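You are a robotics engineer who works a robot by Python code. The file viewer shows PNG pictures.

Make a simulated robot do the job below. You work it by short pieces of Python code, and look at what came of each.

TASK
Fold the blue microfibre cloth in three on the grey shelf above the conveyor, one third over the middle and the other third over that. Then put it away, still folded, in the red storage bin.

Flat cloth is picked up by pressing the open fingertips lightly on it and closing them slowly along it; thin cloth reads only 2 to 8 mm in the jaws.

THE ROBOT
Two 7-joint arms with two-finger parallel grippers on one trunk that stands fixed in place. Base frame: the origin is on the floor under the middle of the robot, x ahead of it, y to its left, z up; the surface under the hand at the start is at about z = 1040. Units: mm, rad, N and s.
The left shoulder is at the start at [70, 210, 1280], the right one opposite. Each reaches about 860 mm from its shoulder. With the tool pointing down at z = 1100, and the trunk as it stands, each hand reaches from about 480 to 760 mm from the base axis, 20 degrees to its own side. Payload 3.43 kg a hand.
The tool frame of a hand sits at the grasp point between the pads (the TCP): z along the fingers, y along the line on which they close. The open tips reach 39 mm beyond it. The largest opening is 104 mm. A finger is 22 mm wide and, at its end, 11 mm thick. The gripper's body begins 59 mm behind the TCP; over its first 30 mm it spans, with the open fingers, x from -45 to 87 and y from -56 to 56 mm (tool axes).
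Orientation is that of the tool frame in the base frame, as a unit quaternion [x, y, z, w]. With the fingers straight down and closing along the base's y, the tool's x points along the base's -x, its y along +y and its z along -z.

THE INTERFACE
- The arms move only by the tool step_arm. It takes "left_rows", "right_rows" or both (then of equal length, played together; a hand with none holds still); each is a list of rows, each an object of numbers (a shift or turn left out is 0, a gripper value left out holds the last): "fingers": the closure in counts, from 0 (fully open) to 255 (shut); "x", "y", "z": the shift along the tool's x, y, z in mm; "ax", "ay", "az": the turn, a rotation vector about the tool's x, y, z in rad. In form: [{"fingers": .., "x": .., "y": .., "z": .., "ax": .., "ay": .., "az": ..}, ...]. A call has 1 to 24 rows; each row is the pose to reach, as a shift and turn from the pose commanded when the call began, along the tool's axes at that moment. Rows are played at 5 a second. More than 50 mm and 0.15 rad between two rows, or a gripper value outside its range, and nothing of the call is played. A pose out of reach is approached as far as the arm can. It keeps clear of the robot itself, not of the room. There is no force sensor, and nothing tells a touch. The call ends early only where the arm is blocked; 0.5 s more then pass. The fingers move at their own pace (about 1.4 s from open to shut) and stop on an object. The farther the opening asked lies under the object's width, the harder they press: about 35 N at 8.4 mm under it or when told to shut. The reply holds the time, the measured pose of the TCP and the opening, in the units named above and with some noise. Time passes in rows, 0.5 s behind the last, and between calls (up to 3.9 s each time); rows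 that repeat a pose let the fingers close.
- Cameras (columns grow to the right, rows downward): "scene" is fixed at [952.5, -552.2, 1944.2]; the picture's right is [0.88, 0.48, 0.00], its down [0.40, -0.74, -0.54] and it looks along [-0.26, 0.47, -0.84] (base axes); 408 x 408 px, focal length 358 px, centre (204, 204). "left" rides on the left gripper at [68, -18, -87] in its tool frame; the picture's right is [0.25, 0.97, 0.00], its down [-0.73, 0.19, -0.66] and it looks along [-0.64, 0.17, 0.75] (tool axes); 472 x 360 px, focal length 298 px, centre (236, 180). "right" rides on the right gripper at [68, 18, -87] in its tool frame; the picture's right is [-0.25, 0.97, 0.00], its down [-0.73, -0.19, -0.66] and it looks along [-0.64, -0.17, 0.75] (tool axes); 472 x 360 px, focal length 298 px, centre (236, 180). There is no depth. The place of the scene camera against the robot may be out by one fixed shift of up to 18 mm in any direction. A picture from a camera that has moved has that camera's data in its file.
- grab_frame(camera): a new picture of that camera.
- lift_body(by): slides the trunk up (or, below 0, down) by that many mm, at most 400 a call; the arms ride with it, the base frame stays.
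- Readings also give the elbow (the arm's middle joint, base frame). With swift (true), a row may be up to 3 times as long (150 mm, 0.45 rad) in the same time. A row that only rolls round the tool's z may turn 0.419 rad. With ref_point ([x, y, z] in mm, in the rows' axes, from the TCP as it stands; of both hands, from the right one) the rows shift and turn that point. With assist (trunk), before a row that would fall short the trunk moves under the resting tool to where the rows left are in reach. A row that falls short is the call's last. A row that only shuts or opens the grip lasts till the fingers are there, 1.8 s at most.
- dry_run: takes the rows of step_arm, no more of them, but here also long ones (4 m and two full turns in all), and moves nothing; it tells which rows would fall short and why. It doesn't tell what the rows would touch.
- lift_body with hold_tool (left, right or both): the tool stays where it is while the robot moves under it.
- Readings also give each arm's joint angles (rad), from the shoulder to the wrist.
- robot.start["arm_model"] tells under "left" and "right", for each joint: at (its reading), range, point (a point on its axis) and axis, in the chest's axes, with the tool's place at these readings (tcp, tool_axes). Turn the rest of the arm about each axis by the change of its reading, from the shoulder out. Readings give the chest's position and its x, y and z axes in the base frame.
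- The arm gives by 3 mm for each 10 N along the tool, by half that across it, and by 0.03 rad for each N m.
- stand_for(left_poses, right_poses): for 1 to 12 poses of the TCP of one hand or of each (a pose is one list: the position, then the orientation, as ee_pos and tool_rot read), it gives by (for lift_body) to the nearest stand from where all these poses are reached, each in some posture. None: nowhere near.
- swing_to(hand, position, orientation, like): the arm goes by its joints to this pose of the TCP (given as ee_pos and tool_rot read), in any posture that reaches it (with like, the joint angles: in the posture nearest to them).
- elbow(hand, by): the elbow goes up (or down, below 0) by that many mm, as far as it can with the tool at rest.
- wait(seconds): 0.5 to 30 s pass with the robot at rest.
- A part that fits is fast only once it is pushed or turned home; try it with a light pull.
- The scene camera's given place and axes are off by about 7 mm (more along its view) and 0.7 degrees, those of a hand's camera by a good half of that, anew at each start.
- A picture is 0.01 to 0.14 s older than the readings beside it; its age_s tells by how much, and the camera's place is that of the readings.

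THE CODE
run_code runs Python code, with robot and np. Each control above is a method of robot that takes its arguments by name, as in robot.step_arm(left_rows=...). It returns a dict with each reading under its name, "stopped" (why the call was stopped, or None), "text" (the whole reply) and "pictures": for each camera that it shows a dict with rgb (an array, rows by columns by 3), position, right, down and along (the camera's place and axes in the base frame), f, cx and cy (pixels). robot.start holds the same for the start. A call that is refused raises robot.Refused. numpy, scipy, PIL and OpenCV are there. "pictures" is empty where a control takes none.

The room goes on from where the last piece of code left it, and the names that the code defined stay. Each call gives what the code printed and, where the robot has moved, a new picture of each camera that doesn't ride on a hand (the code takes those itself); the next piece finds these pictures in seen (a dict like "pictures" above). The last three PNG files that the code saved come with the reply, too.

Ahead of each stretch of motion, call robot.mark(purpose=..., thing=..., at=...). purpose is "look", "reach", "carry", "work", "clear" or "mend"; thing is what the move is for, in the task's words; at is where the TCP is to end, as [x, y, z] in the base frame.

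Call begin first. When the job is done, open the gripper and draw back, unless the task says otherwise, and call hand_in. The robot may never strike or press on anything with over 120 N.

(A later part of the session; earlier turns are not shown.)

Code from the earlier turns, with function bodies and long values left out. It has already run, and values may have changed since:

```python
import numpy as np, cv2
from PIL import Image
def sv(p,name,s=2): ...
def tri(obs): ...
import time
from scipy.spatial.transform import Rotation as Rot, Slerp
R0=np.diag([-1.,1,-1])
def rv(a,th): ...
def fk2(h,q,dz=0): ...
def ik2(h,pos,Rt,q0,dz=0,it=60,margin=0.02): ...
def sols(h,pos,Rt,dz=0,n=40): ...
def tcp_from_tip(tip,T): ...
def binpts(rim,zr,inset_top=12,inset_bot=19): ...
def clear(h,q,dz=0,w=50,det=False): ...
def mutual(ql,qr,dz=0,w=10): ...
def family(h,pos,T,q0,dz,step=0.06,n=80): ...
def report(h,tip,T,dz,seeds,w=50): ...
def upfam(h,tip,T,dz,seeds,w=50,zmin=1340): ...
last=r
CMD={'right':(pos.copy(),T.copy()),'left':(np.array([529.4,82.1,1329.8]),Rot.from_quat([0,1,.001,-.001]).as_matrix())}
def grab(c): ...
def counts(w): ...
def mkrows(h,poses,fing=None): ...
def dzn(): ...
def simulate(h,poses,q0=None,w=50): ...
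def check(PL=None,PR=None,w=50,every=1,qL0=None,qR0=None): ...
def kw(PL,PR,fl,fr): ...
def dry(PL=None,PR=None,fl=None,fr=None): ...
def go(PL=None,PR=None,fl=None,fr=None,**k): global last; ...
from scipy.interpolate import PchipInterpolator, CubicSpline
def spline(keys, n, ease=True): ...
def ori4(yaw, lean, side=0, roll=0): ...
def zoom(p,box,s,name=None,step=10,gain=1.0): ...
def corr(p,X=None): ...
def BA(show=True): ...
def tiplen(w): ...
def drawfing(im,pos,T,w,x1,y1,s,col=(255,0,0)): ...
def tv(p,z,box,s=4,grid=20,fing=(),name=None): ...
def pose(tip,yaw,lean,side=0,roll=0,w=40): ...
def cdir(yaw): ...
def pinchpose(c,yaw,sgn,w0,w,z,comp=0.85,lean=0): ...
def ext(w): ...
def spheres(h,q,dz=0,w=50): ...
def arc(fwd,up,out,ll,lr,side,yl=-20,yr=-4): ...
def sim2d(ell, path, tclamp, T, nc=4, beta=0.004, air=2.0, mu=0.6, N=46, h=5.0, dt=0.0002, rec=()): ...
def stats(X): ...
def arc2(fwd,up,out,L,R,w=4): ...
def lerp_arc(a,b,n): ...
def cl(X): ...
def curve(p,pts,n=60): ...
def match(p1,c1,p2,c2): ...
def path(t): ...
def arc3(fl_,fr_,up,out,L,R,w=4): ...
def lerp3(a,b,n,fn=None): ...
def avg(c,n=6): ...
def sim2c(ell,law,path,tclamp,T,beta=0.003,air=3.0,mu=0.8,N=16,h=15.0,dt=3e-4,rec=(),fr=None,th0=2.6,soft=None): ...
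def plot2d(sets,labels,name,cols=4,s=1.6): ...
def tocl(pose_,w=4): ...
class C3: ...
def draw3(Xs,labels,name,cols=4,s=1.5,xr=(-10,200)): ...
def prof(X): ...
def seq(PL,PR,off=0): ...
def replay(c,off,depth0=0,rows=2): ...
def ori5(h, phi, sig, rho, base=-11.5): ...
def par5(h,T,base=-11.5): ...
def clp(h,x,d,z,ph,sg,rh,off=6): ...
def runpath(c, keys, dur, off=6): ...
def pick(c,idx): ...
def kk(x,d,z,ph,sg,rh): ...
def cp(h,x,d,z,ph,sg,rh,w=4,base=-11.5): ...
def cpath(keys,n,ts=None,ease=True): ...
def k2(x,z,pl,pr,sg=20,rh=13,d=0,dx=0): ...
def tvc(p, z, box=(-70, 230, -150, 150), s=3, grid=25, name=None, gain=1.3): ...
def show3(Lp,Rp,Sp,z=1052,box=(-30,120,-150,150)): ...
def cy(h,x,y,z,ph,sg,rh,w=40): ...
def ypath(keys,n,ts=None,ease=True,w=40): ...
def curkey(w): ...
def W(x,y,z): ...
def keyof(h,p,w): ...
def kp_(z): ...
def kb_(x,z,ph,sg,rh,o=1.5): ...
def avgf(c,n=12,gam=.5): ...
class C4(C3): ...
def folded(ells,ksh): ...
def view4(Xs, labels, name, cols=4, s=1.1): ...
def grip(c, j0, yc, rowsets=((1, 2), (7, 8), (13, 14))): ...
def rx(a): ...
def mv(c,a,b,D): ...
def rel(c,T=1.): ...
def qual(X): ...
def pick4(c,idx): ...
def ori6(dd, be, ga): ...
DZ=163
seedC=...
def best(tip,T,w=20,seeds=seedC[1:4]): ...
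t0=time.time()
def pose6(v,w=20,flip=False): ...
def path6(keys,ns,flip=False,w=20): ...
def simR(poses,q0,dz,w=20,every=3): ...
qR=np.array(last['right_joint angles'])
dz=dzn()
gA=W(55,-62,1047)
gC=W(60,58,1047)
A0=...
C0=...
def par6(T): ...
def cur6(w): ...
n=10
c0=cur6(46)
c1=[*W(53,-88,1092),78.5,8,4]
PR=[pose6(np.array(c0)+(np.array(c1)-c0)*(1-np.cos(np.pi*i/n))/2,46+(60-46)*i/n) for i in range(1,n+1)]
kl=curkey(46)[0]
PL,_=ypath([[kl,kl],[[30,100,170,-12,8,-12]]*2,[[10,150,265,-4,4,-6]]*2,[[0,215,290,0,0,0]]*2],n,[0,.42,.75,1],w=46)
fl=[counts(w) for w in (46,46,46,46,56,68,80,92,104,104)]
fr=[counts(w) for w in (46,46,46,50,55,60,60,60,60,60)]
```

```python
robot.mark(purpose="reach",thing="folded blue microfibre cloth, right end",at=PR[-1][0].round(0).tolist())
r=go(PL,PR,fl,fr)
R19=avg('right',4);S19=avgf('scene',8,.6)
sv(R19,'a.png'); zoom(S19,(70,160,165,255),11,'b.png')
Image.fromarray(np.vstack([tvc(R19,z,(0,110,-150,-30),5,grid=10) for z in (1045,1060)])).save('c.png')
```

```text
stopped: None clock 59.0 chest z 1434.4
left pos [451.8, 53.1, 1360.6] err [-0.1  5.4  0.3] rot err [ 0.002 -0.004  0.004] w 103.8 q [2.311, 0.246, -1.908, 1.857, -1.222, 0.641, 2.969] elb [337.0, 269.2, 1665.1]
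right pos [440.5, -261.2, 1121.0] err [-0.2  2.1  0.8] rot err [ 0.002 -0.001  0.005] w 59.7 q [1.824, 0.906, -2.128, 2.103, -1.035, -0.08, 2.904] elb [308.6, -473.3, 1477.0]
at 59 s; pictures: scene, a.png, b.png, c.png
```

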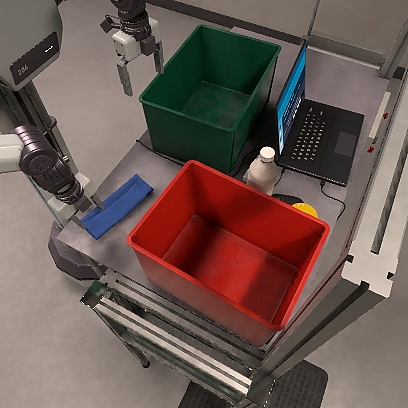

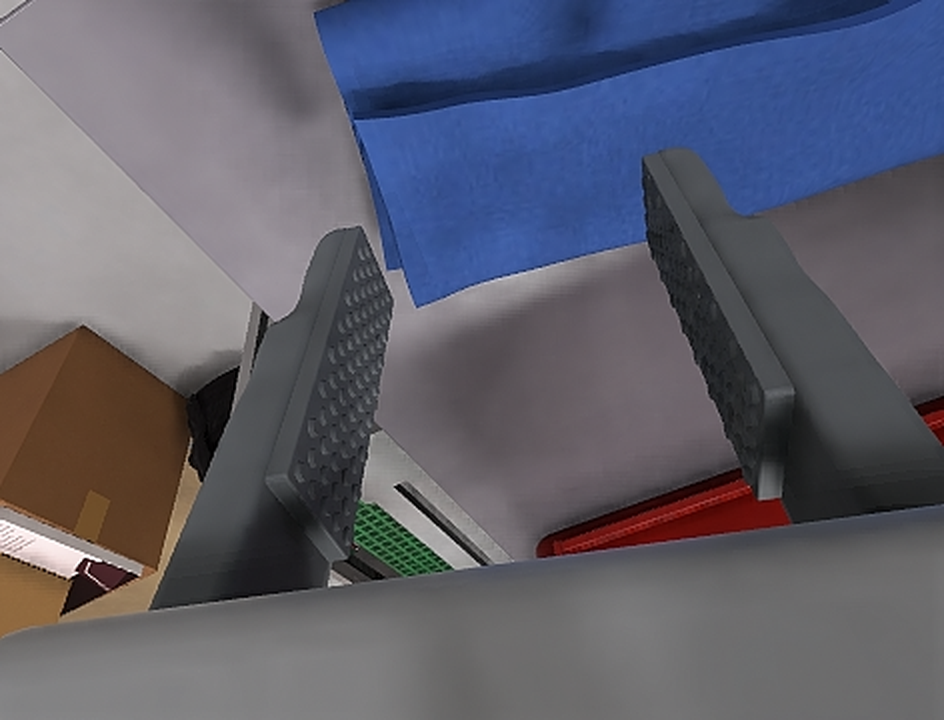

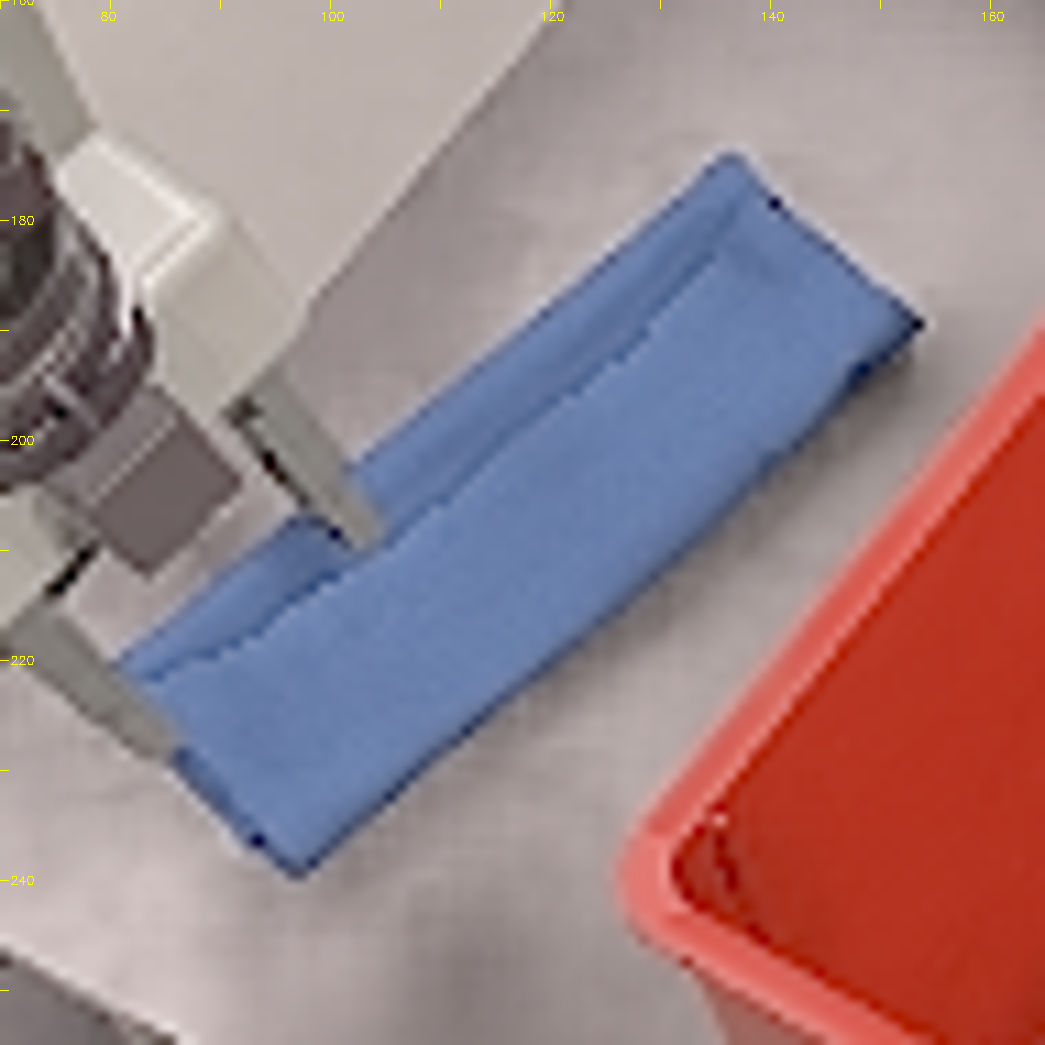

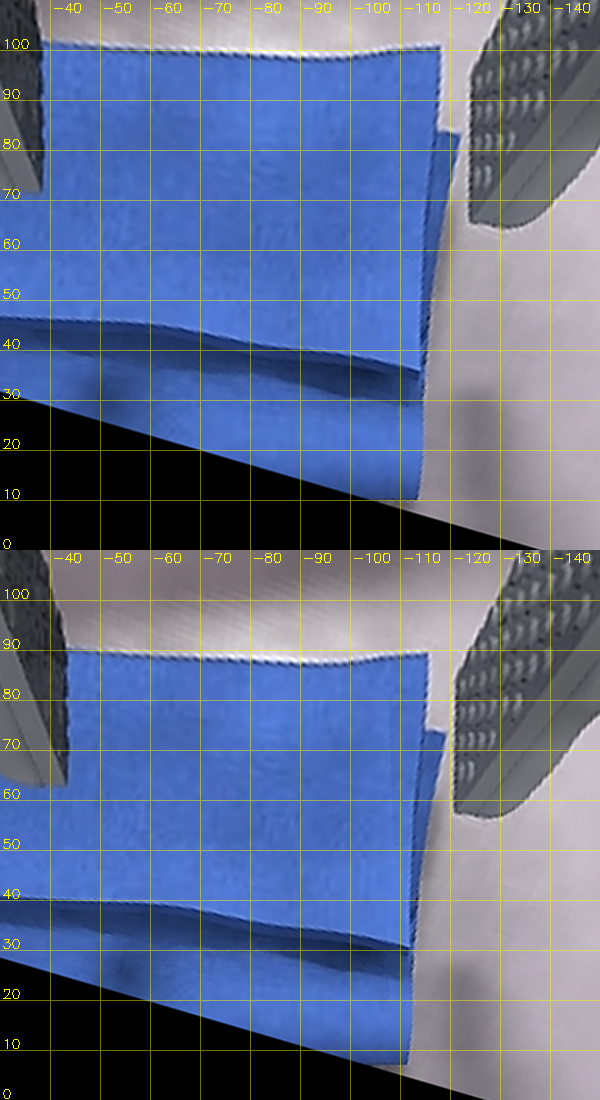

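```python
def endpose(w,dz_=0,yi=-58.,zo=1040.5,x=55.5,ga=2):
    be=min(13,np.degrees(np.arcsin(8.5/(w+6)))); b=np.radians(be)
    tip=W(x,yi-w/2*np.cos(b),zo+w/2*np.sin(b)+dz_); return pose6([*tip,78.5,be,ga],w)
PR=[endpose(64,z) for z in (36,23,12,6,2.5,0)]; fr=[counts(64)]*6
dry(None,PR,None,fr)
robot.mark(purpose="reach",thing="folded blue microfibre cloth, right end",at=PR[-1][0].round(0).tolist())
r=go(None,PR,None,fr)
R20=avg('right',3);S20=avgf('scene',8,.6)
sv(R20,'a.png'); zoom(S20,(70,160,165,255),11,'b.png');
```

```text
every row is in reach
stopped: None clock 60.5 chest z 1432.4
left pos [450.6, 53.0, 1361.6] err [-1.3  5.3  1.3] rot err [ 0.002 -0.004  0.004] w 103.8 q [2.316, 0.246, -1.908, 1.852, -1.225, 0.646, 2.965] elb [335.6, 269.4, 1663.7]
right pos [444.0, -264.8, 1078.5] err [0.2 0.5 5.2] rot err [-0.003 -0.003  0.   ] w 63.4 q [1.684, 0.887, -2.086, 2.005, -1.019, -0.113, 2.833] elb [317.9, -466.6, 1446.1]
at 60 s; pictures: scene, a.png, b.png
```

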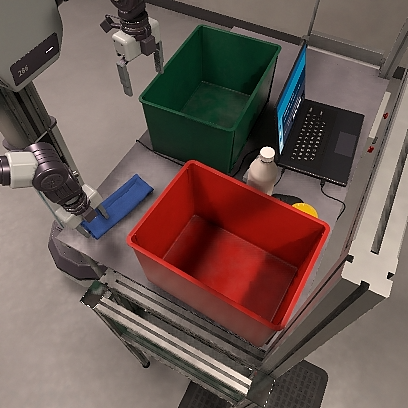

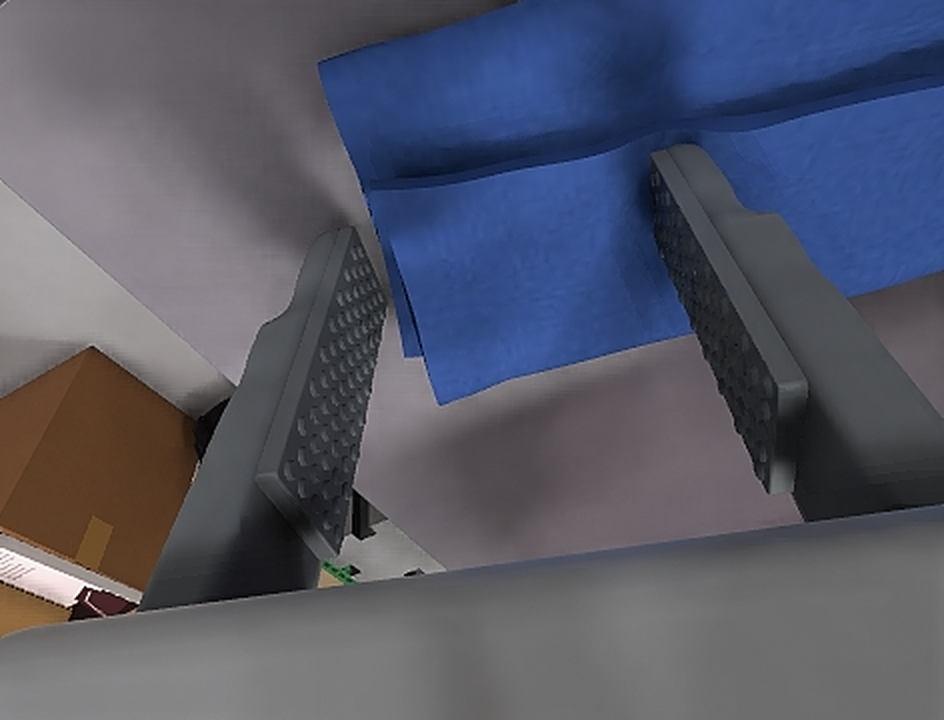

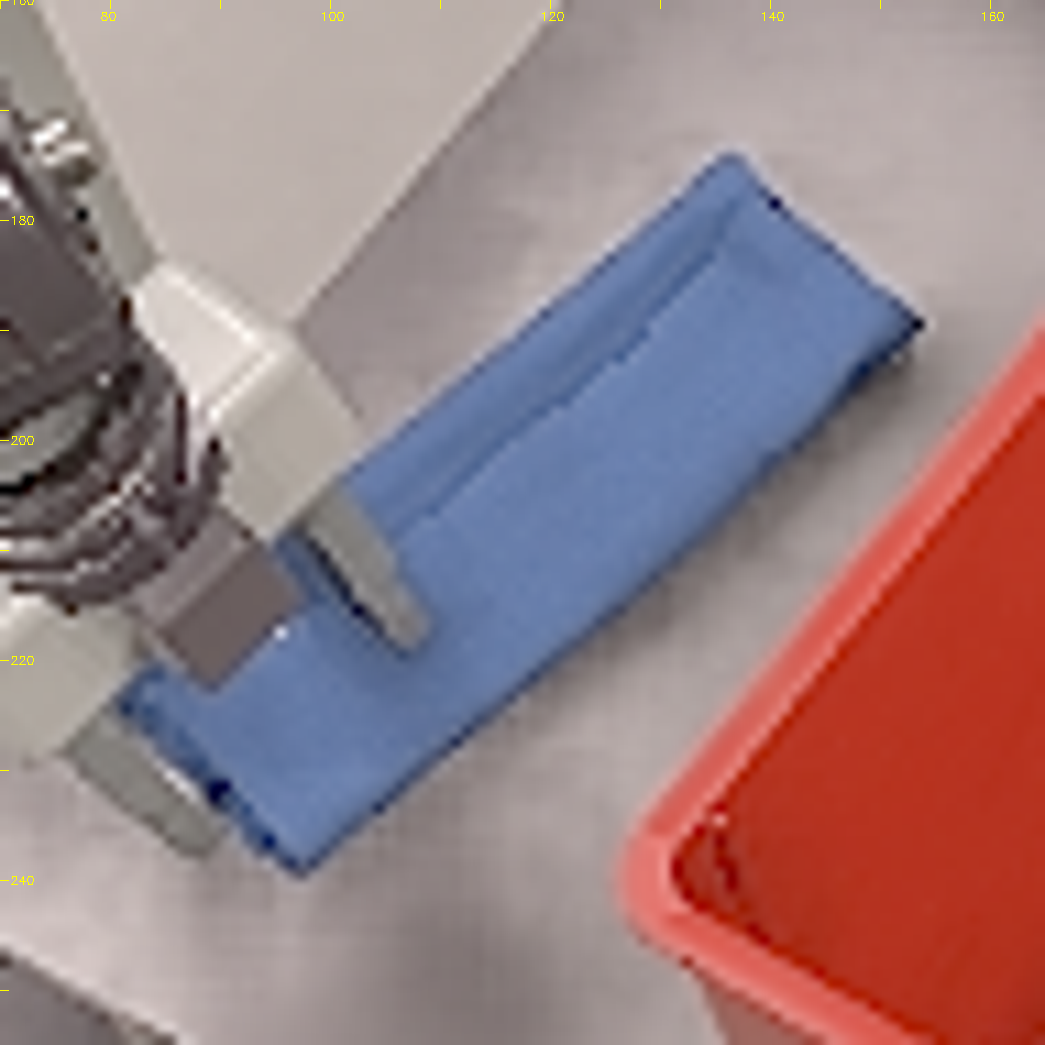

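```python
import inspect
pr=avgf('right',10,.6); sv(pr,'r.png',2)
ps=avg('scene',8); sv(ps,'s.png',2)
pl=avgf('left',10,.6); sv(pl,'l.png',2)
print(CMD['right'], cur6(64))
```

```text
(array([ 443.79468344, -265.29340685, 1073.30274243]), array([[-0.97932776,  0.19373993,  0.05815478],
       [ 0.19924648,  0.97351831,  0.1120845 ],
       [-0.0348995 ,  0.1213546 , -0.99199551]])) [np.float64(445.48991623657275), np.float64(-262.02610300874284), np.float64(1044.3857142857144), np.float64(78.5), np.float64(6.97455666288583), np.float64(2.0000000000000027)]
at 60 s; pictures: r.png, s.png, l.png
```

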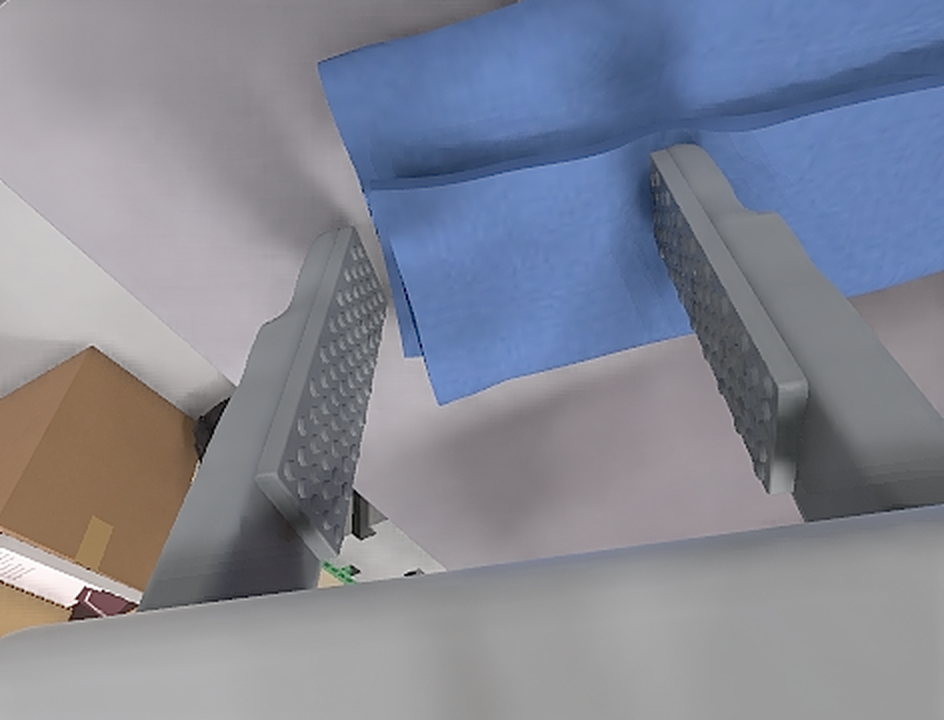

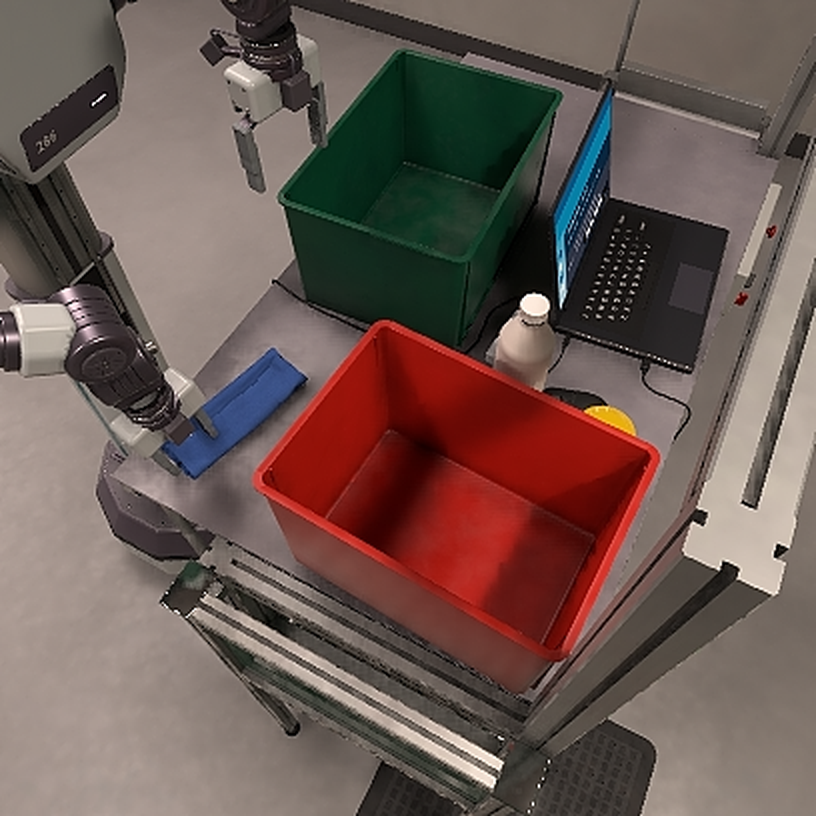

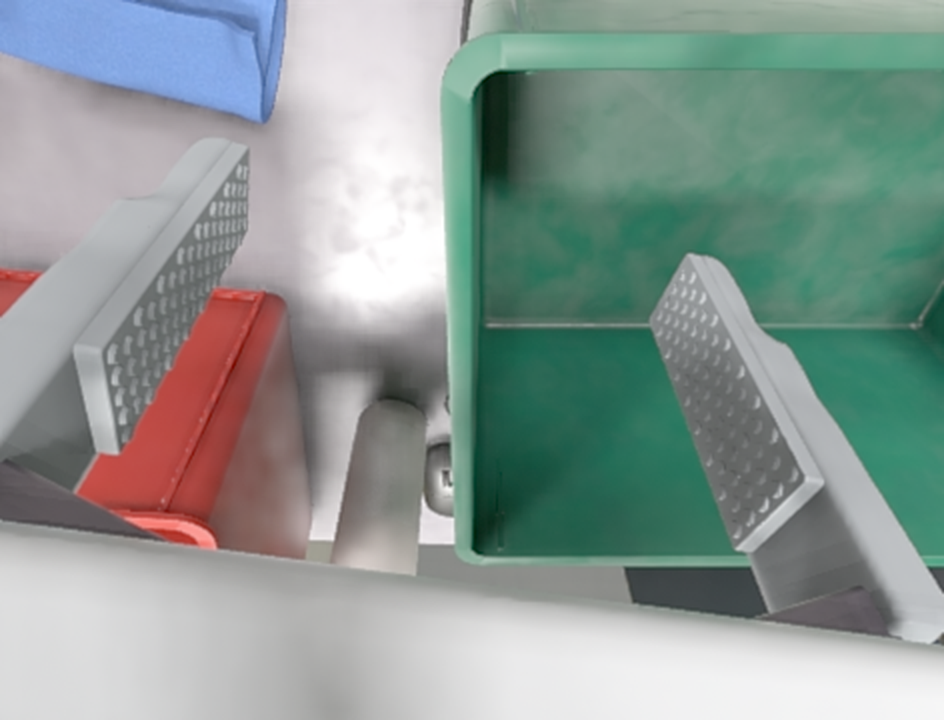

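```python
def tipc(pos,T,w):
    out={}
    for nm,sg in (('outer',-1),('inner',1)):
        out[nm]=np.array([pos+T@np.array([xx,sg*(w/2+t),tiplen(w)]) for t in (0,11) for xx in (-11,11)])
    return out
pm=np.array(last['right_ee_pos']); Tm=Rot.from_quat(last['right_tool_rot']).as_matrix()
for k,v in tipc(pm,Tm,63.4).items(): print(k,[ (np.round(cl(x),1)) for x in v])
print(par6(Tm))
zoom(pr,(120,60,260,220),7,'z1.png',gain=1.15)
```

```text
outer [array([  67., -121., 1046.]), array([  45., -121., 1045.]), array([  67., -132., 1045.]), array([  45., -132., 1044.])]
inner [array([  67.,  -58., 1054.]), array([  45.,  -58., 1053.]), array([  66.,  -47., 1055.]), array([  45.,  -47., 1055.])]
[np.float64(78.47815503366452), np.float64(7.133940914001118), np.float64(2.164414046410772)]
at 60 s; pictures: z1.png
```

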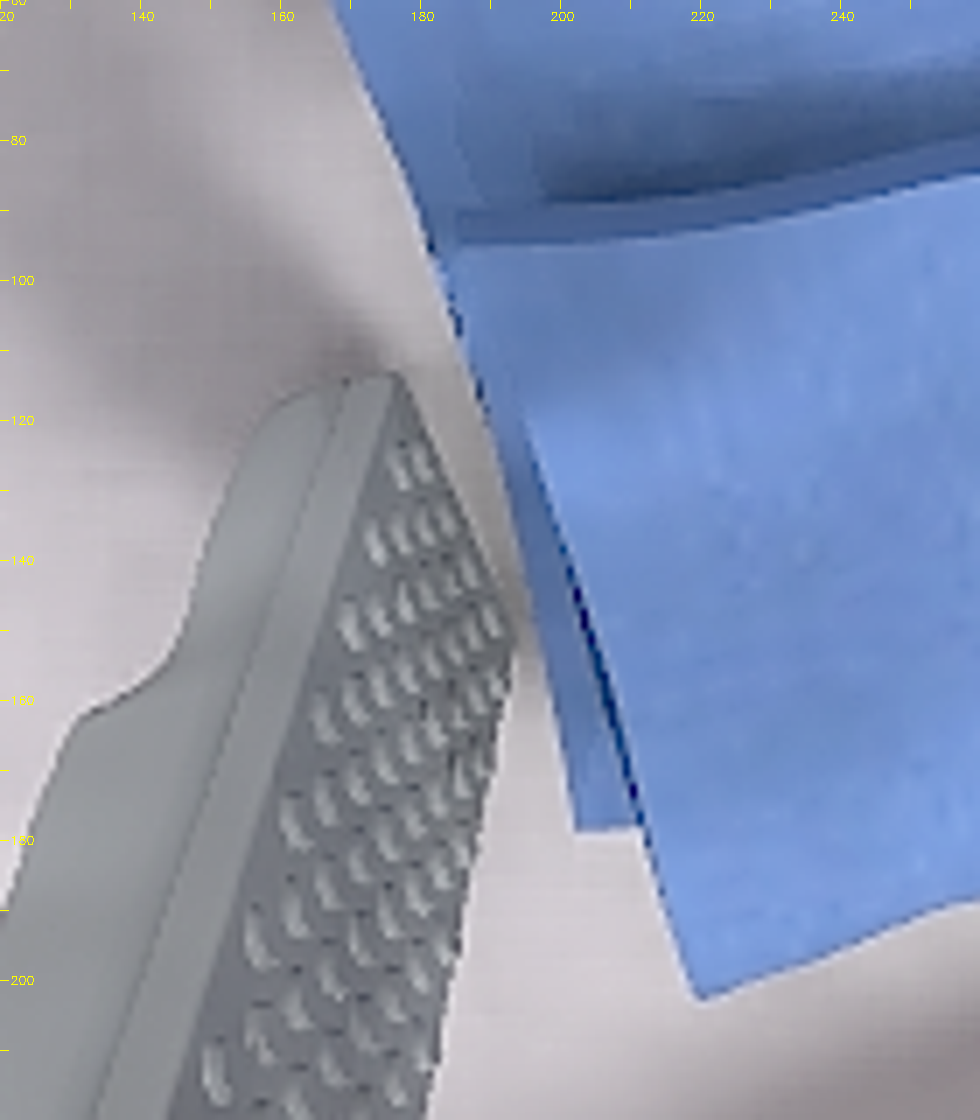

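```python
def endpose2(w,zi=1050.3,yi=-58.,x=55.5,ga=1.5,dh=12.,cap=14.):
    be=min(cap,np.degrees(np.arcsin(dh/(w+9)))); T=ori6(78.5,be,ga)
    tip=W(x,yi,zi)-w/2*T[:,1]; return tip-tiplen(w)*T[:,2],T
ws=[64,64,60,56,52,48,44,40,40]
PR=[endpose2(w) for w in ws]
fr=[counts(w) for w in [64]+ws[:-1]]
for (p,T),w in zip(PR,ws): print(w,p.round(1),np.round(par6(T),1),{k:round(v[:,2].min(),1) for k,v in tipc(p,T,w).items()})
check(None,PR,50,4)
robot.mark(purpose='reach',thing='blue microfibre cloth',at=[float(v) for v in endpose2(18)[0].round(0)])
r=go(None,PR,None,fr)
pm=np.array(last['right_ee_pos']); Tm=Rot.from_quat(last['right_tool_rot']).as_matrix()
for k,v in tipc(pm,Tm,last['right_width']).items(): print(k,[ (np.round(cl(x),1)) for x in v],v[:,2].round(1))
pr=avgf('right',8,.6); sv(pr,'r.png',2)
ps=avg('scene',8); zoom(ps,(50,150,180,260),7,'s.png',gain=1.5)
```

```text
64 [ 444.  -266.4 1073.8] [78.5  9.5  1.5] {'outer': np.float64(1037.7), 'inner': np.float64(1050.0)}
64 [ 444.  -266.4 1073.8] [78.5  9.5  1.5] {'outer': np.float64(1037.7), 'inner': np.float64(1050.0)}
60 [ 444.4 -264.6 1073.2] [78.5 10.   1.5] {'outer': np.float64(1037.7), 'inner': np.float64(1050.0)}
56 [ 444.7 -262.8 1072.6] [78.5 10.6  1.5] {'outer': np.float64(1037.6), 'inner': np.float64(1050.0)}
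52 [ 445.1 -261.1 1072.1] [78.5 11.3  1.5] {'outer': np.float64(1037.6), 'inner': np.float64(1050.0)}
48 [ 445.5 -259.3 1071.6] [78.5 12.2  1.5] {'outer': np.float64(1037.6), 'inner': np.float64(1050.0)}
44 [ 445.8 -257.7 1071.2] [78.5 13.1  1.5] {'outer': np.float64(1037.6), 'inner': np.float64(1050.0)}
40 [ 446.2 -256.  1070.9] [78.5 14.   1.5] {'outer': np.float64(1037.7), 'inner': np.float64(1050.0)}
40 [ 446.2 -256.  1070.9] [78.5 14.   1.5] {'outer': np.float64(1037.7), 'inner': np.float64(1050.0)}
 0 r e0 [ 1.66  0.91 -2.08  1.97 -0.98 -0.08  2.77] elbz 1440 r159 g275 s41 |  mut 262
 4 r e0 [ 1.65  0.92 -2.08  1.96 -0.95 -0.07  2.75] elbz 1437 r159 g273 s38 |  mut 265
 8 r e0 [ 1.64  0.94 -2.07  1.96 -0.91 -0.06  2.73] elbz 1433 r160 g271 s36 |  mut 273
stopped: None clock 67.2 chest z 1431.5
left pos [451.2, 52.5, 1360.9] err [-0.7  4.8  0.6] rot err [ 0.002 -0.004  0.004] w 103.8 q [2.316, 0.246, -1.909, 1.85, -1.225, 0.648, 2.962] elb [334.1, 269.2, 1664.7]
right pos [446.3, -257.7, 1073.6] err [ 0.1 -1.7  2.7] rot err [ 0.016  0.001 -0.   ] w 39.8 q [1.646, 0.939, -2.058, 1.981, -0.937, -0.066, 2.752] elb [299.4, -480.2, 1437.9]
outer [array([  67.,  -99., 1044.]), array([  45.,  -99., 1043.]), array([  67., -110., 1041.]), array([  45., -110., 1041.])] [1043.9 1043.3 1041.4 1040.8]
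inner [array([  67.,  -60., 1053.]), array([  45.,  -60., 1052.]), array([  67.,  -49., 1055.]), array([  45.,  -49., 1055.])] [1052.9 1052.3 1055.4 1054.8]
at 67 s; pictures: scene, r.png, s.png
```

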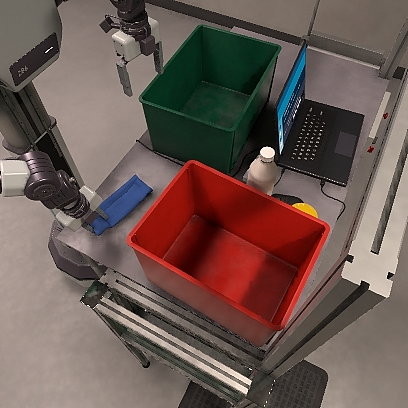

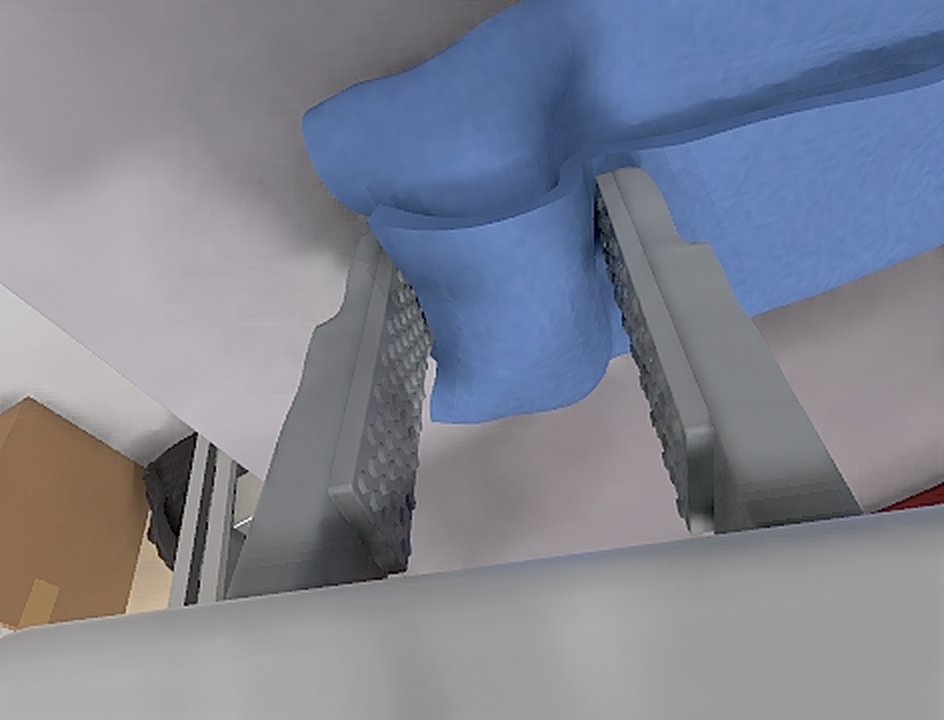

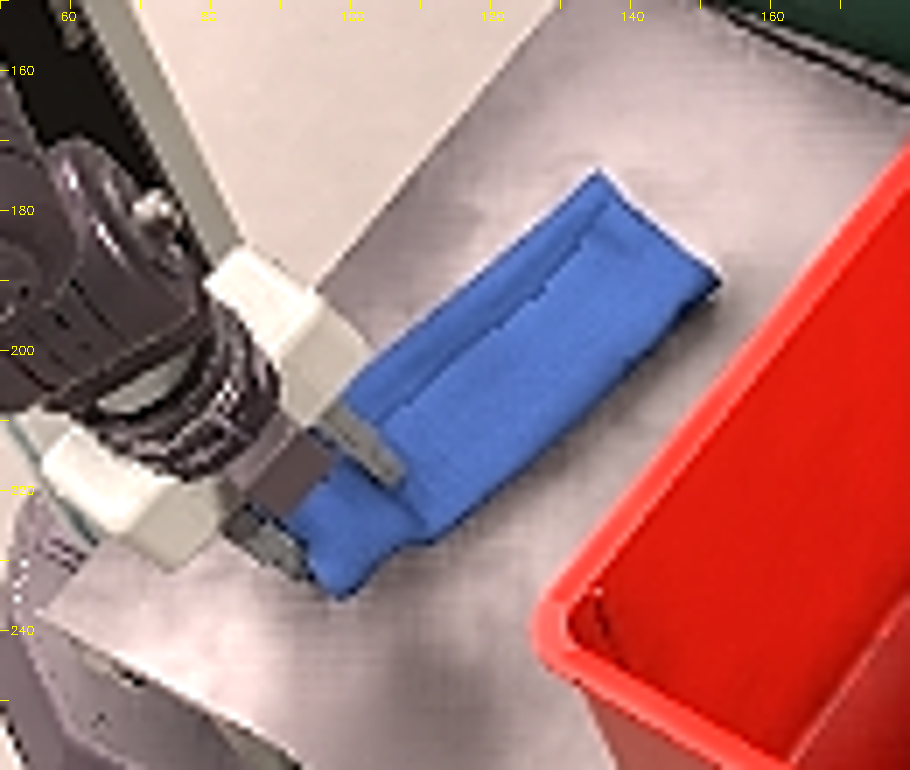

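```python
zoom(pr,(130,0,330,230),5,'z1.png',gain=1.15)
pl=avgf('left',10,.8); zoom(pl,(0,0,160,100),6,'l.png')
```

```text
at 67 s; pictures: z1.png, l.png
```

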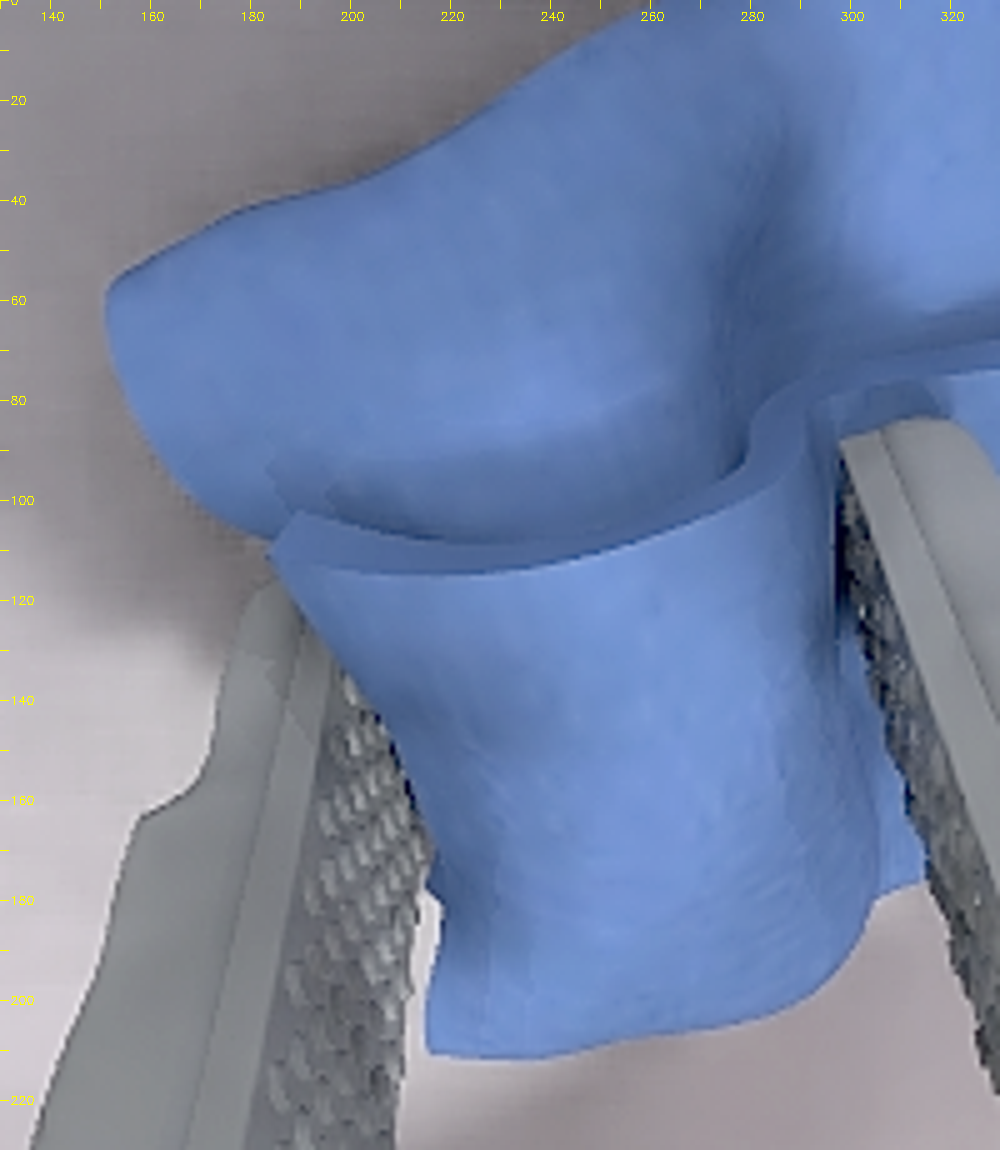

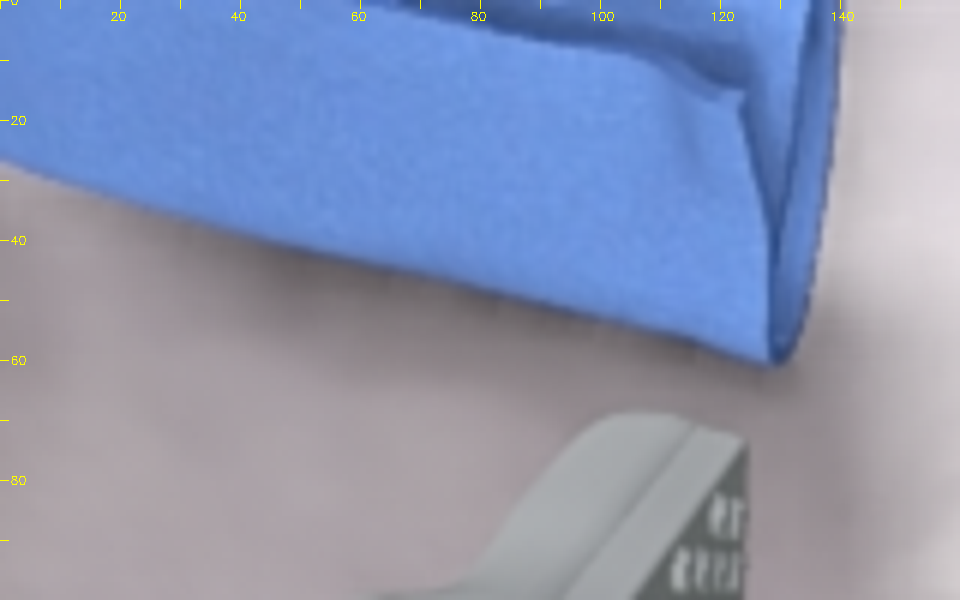

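```python
ws=[36,32,28,24,20,16,16,16]
PR=[endpose2(w,zi=1050.8,cap=19.) for w in ws]
fr=[counts(w) for w in [40,36,32,28,24,20,15,10]]
for (p,T),w in zip(PR,ws): print(w,p.round(1),np.round(par6(T),1),{k:round(v[:,2].min(),1) for k,v in tipc(p,T,w).items()})
check(None,PR,30,4)
r=go(None,PR,None,fr)
pm=np.array(last['right_ee_pos']); Tm=Rot.from_quat(last['right_tool_rot']).as_matrix()
for k,v in tipc(pm,Tm,last['right_width']).items(): print(k,[ (np.round(cl(x),1)) for x in v],v[:,2].round(1))
pr=avgf('right',8,.6); sv(pr,'r.png',2)
ps=avg('scene',8); zoom(ps,(50,150,180,260),7,'s.png',gain=1.5)
```

```text
36 [ 446.5 -254.6 1071. ] [78.5 15.5  1.5] {'outer': np.float64(1038.0), 'inner': np.float64(1050.5)}
32 [ 446.8 -253.1 1070.6] [78.5 17.   1.5] {'outer': np.float64(1037.9), 'inner': np.float64(1050.5)}
28 [ 447.  -251.9 1070.3] [78.5 18.9  1.5] {'outer': np.float64(1037.9), 'inner': np.float64(1050.5)}
24 [ 447.4 -250.  1070.8] [78.5 19.   1.5] {'outer': np.float64(1039.1), 'inner': np.float64(1050.5)}
20 [ 447.8 -248.1 1071.4] [78.5 19.   1.5] {'outer': np.float64(1040.4), 'inner': np.float64(1050.5)}
16 [ 448.1 -246.2 1072. ] [78.5 19.   1.5] {'outer': np.float64(1041.7), 'inner': np.float64(1050.5)}
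16 [ 448.1 -246.2 1072. ] [78.5 19.   1.5] {'outer': np.float64(1041.7), 'inner': np.float64(1050.5)}
16 [ 448.1 -246.2 1072. ] [78.5 19.   1.5] {'outer': np.float64(1041.7), 'inner': np.float64(1050.5)}
 0 r e0 [ 1.62  0.96 -2.05  1.96 -0.89 -0.05  2.71] elbz 1430 r162 g272 s39 |  mut 278
 4 r e0 [ 1.61  0.98 -2.04  1.95 -0.84 -0.02  2.68] elbz 1425 r163 g271 s38 |  mut 287
 7 r e0 [ 1.61  0.98 -2.04  1.96 -0.84 -0.02  2.69] elbz 1426 r163 g269 s38 |  mut 285
stopped: None clock 69.5 chest z 1431.8
left pos [451.2, 52.7, 1362.1] err [-0.7  5.   1.8] rot err [ 0.002 -0.004  0.004] w 103.8 q [2.316, 0.246, -1.908, 1.852, -1.225, 0.648, 2.964] elb [334.1, 269.2, 1664.7]
right pos [447.5, -244.8, 1072.2] err [-0.6  1.4  0.2] rot err [-0.001 -0.003  0.   ] w 13.1 q [1.602, 0.984, -2.032, 1.983, -0.845, -0.044, 2.698] elb [288.9, -492.0, 1425.3]
outer [array([  66.,  -70., 1047.]), array([  44.,  -70., 1046.]), array([  66.,  -81., 1043.]), array([  44.,  -81., 1042.])] [1046.6 1046.  1043.  1042.4]
inner [array([  66.,  -58., 1051.]), array([  44.,  -58., 1050.]), array([  66.,  -48., 1054.]), array([  44.,  -48., 1054.])] [1050.9 1050.3 1054.5 1053.8]
at 70 s; pictures: scene, r.png, s.png
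```

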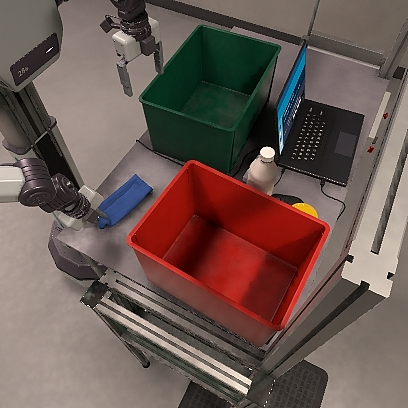

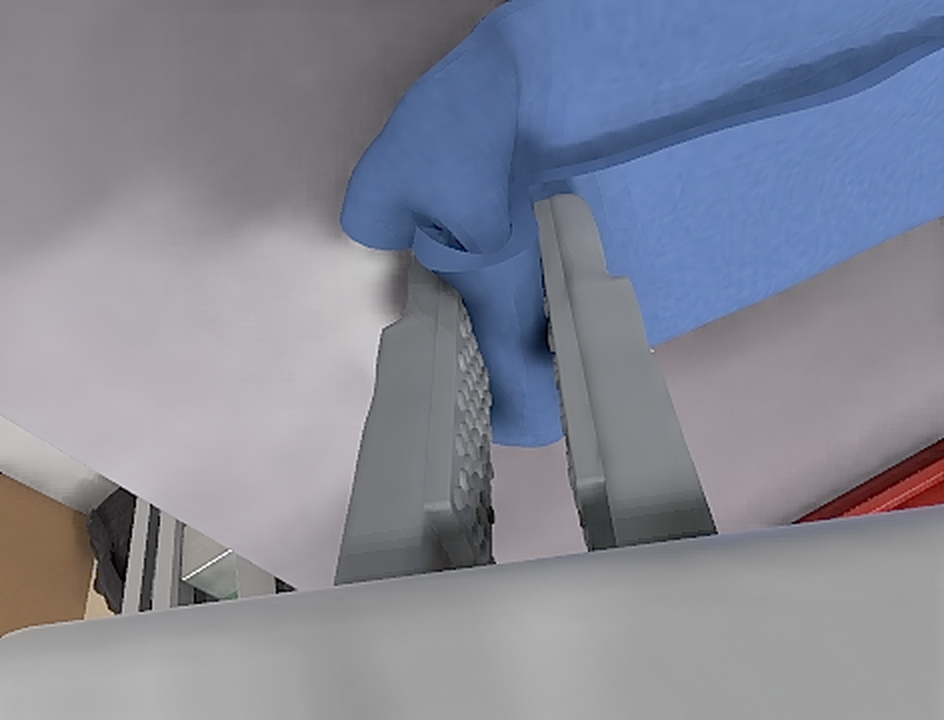

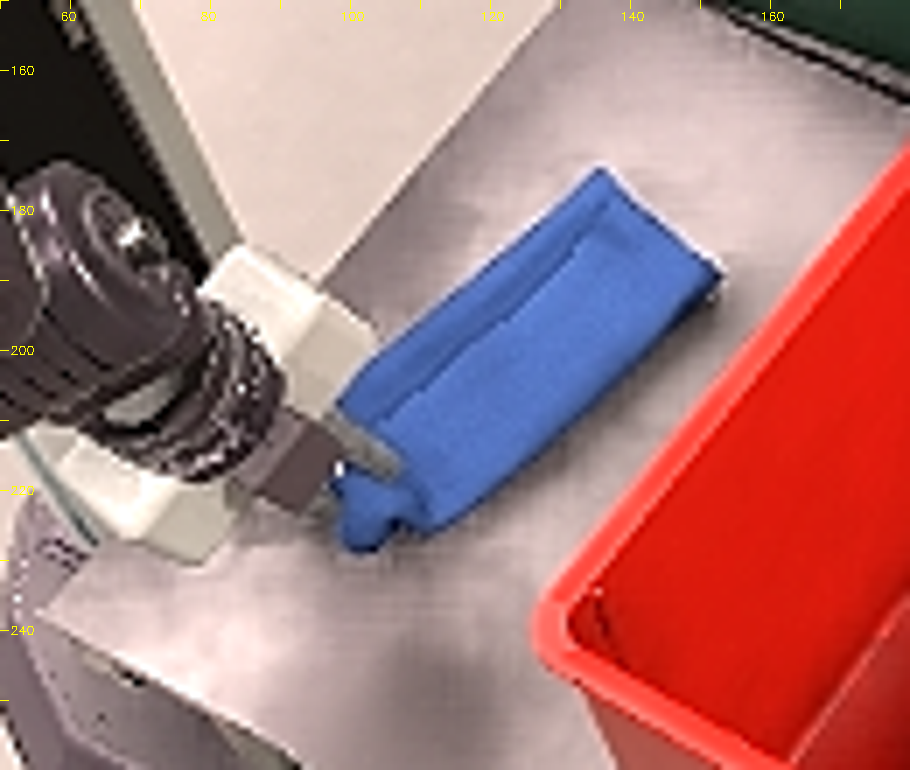

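```python
pr=avgf('right',16,.55)
zoom(pr,(160,30,310,230),6,'z1.png',gain=1.15)
im=pr['rgb'][90:150,190:280].astype(float); im=(im-im.min())/(im.max()-im.min())*255
Image.fromarray(im.astype(np.uint8)).resize((1080,720),Image.BICUBIC).save('z2.png')
print(robot.grab_frame(camera='right')['right_width'] if 'right_width' in robot.grab_frame(camera='right') else None)
```

```text
None
at 70 s; pictures: z1.png, z2.png
```

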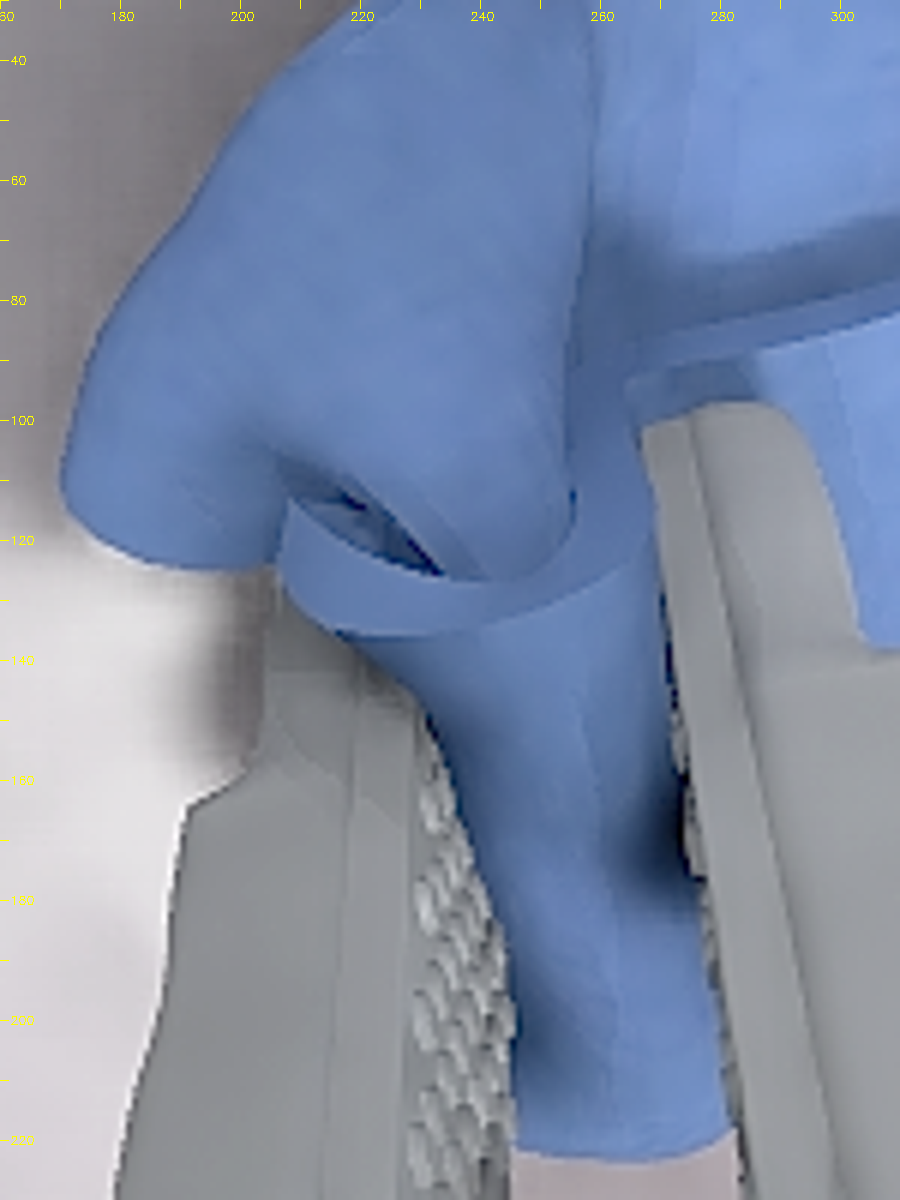

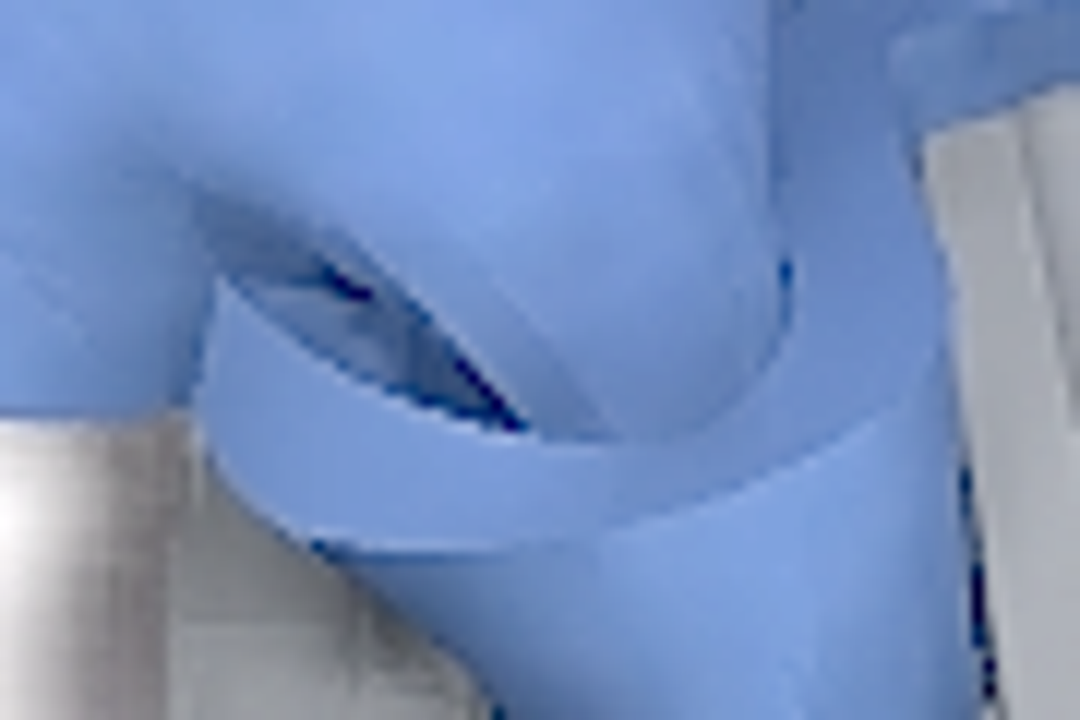

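```python
k0=cur6(14); print(np.round(k0,1))
keys=[k0,[452,-230,1140,80,23,3],[462,-218,1260,82,25,8],[490,-215,1390,80,27,17],[560,-225,1470,70,35,25],[740,-205,1480,35,55,20],[880,-190,1330,22,62,15],[893,-188,1228,22,58,13],[850,-208,1175,23,42,13],[785,-238,1115,25,18,13]]
ns=[5,4,4,4,7,7,5,4,5]
PP=path6(keys,ns,w=14)
q=simR(PP,last['right_joint angles'],dzn(),14,2)
prev=CMD['right']
mx=[]
for p,T in PP:
    mx.append((round(np.linalg.norm(p-prev[0])),round(np.linalg.norm(Rot.from_matrix(prev[1].T@T).as_rotvec()),2))); prev=(p,T)
print(mx)
```

```text
[ 450.4 -238.3 1048.2   78.5   19.     1.5]
0 [ 450. -237. 1062.] e0 [ 1.63  1.   -2.02  1.98 -0.86 -0.    2.69] (164, 3) 268
2 [ 451. -234. 1097.] e0 [ 1.7   1.03 -1.99  2.03 -0.9   0.05  2.72] (160, 5) 260
4 [ 452. -230. 1140.] e0 [ 1.79  1.06 -1.96  2.08 -0.96  0.11  2.76] (155, 5) 254
6 [ 455. -224. 1196.] e0 [ 1.92  1.07 -1.9   2.12 -1.03  0.19  2.81] (157, 5) 252
8 [ 462. -218. 1260.] e0 [ 2.05  1.07 -1.84  2.13 -1.11  0.29  2.85] (176, 7) 252
10 [ 473. -216. 1328.] e0 [ 2.18  1.05 -1.78  2.11 -1.18  0.38  2.88] (187, 7) 267
12 [ 490. -215. 1390.] e0 [ 2.29  1.01 -1.73  2.03 -1.23  0.42  2.88] (209, 7) 294
14 [ 520. -220. 1441.] e0 [ 2.34  0.98 -1.71  1.92 -1.24  0.41  2.85] (227, 7) 328
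16 [ 560. -225. 1470.] e0 [ 2.33  0.95 -1.71  1.79 -1.19  0.36  2.84] (232, 7) 351
18 [ 607. -222. 1475.] e0 [ 2.27  0.9  -1.71  1.69 -1.11  0.28  2.91] (219, 7) 354
20 [ 662. -215. 1478.] e0 [ 2.13  0.83 -1.6   1.57 -1.09  0.12  3.  ] (211, 7) 350
22 [ 716. -208. 1480.] e0 [ 1.93  0.74 -1.34  1.42 -1.14 -0.1   3.  ] (211, 7) 336
24 [ 764. -202. 1474.] e0 [ 1.88  0.65 -1.36  1.26 -1.04 -0.16  2.98] (209, 5) 323
26 [ 814. -197. 1436.] e0 [ 1.79  0.56 -1.39  1.11 -0.88 -0.21  2.94] (175, 5) 287
28 [ 857. -193. 1381.] e0 [ 1.68  0.48 -1.42  0.94 -0.7  -0.21  2.89] (133, 5) 244
30 [ 880. -190. 1330.] e0 [ 1.59  0.41 -1.44  0.8  -0.58 -0.17  2.84] (97, 5) 216
32 [ 888. -189. 1287.] e0 [ 1.53  0.37 -1.46  0.7  -0.51 -0.12  2.82] (75, 5) 201
34 [ 892. -188. 1245.] e0 [ 1.49  0.3  -1.48  0.56 -0.48 -0.06  2.79] (50, 6) 192
36 [ 888. -190. 1213.] e0 [ 1.47  0.24 -1.51  0.44 -0.51 -0.01  2.78] (34, 3) 188
38 [ 863. -202. 1187.] e0 [ 1.49  0.25 -1.53  0.47 -0.67 -0.06  2.81] (31, 3) 188
40 [ 838. -214. 1162.] e0 [ 1.51  0.18 -1.58  0.34 -0.82 -0.02  2.81] (29, 3) 190
42 [ 813. -225. 1138.] e3 [ 1.52  0.06 -1.98  0.17 -0.88  0.27  3.  ] (24, 3) 193
43 [ 799. -232. 1126.] e20 [ 1.56  0.11 -1.92  0.31 -0.95  0.18  3.  ] (27, 5) 187
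44 [ 785. -238. 1115.] e37 [ 1.53 -0.03 -2.16  0.04 -0.99  0.42  3.  ] (21, 5) 184
[(13, np.float64(0.02)), (16, np.float64(0.02)), (19, np.float64(0.02)), (21, np.float64(0.02)), (22, np.float64(0.02)), (26, np.float64(0.02)), (30, np.float64(0.03)), (32, np.float64(0.03)), (32, np.float64(0.03)), (33, np.float64(0.03)), (35, np.float64(0.04)), (34, np.float64(0.04)), (29, np.float64(0.04)), (28, np.float64(0.05)), (29, np.float64(0.06)), (27, np.float64(0.06)), (22, np.float64(0.06)), (22, np.float64(0.07)), (24, np.float64(0.08)), (26, np.float64(0.1)), (27, np.float64(0.1)), (27, np.float64(0.09)), (26, np.float64(0.08)), (24, np.float64(0.06)), (24, np.float64(0.05)), (30, np.float64(0.05)), (34, np.float64(0.04)), (36, np.float64(0.04)), (35, np.float64(0.03)), (31, np.float64(0.02)), (25, np.float64(0.01)), (22, np.float64(0.01)), (22, np.float64(0.01)), (21, np.float64(0.02)), (20, np.float64(0.02)), (17, np.float64(0.02)), (15, np.float64(0.04)), (16, np.float64(0.07)), (18, np.float64(0.08)), (17, np.float64(0.08)), (16, np.float64(0.08)), (16, np.float64(0.08)), (17, np.float64(0.08)), (17, np.float64(0.09)), (17, np.float64(0.09))]
at 70 s; pictures: none, as the robot has not moved
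```

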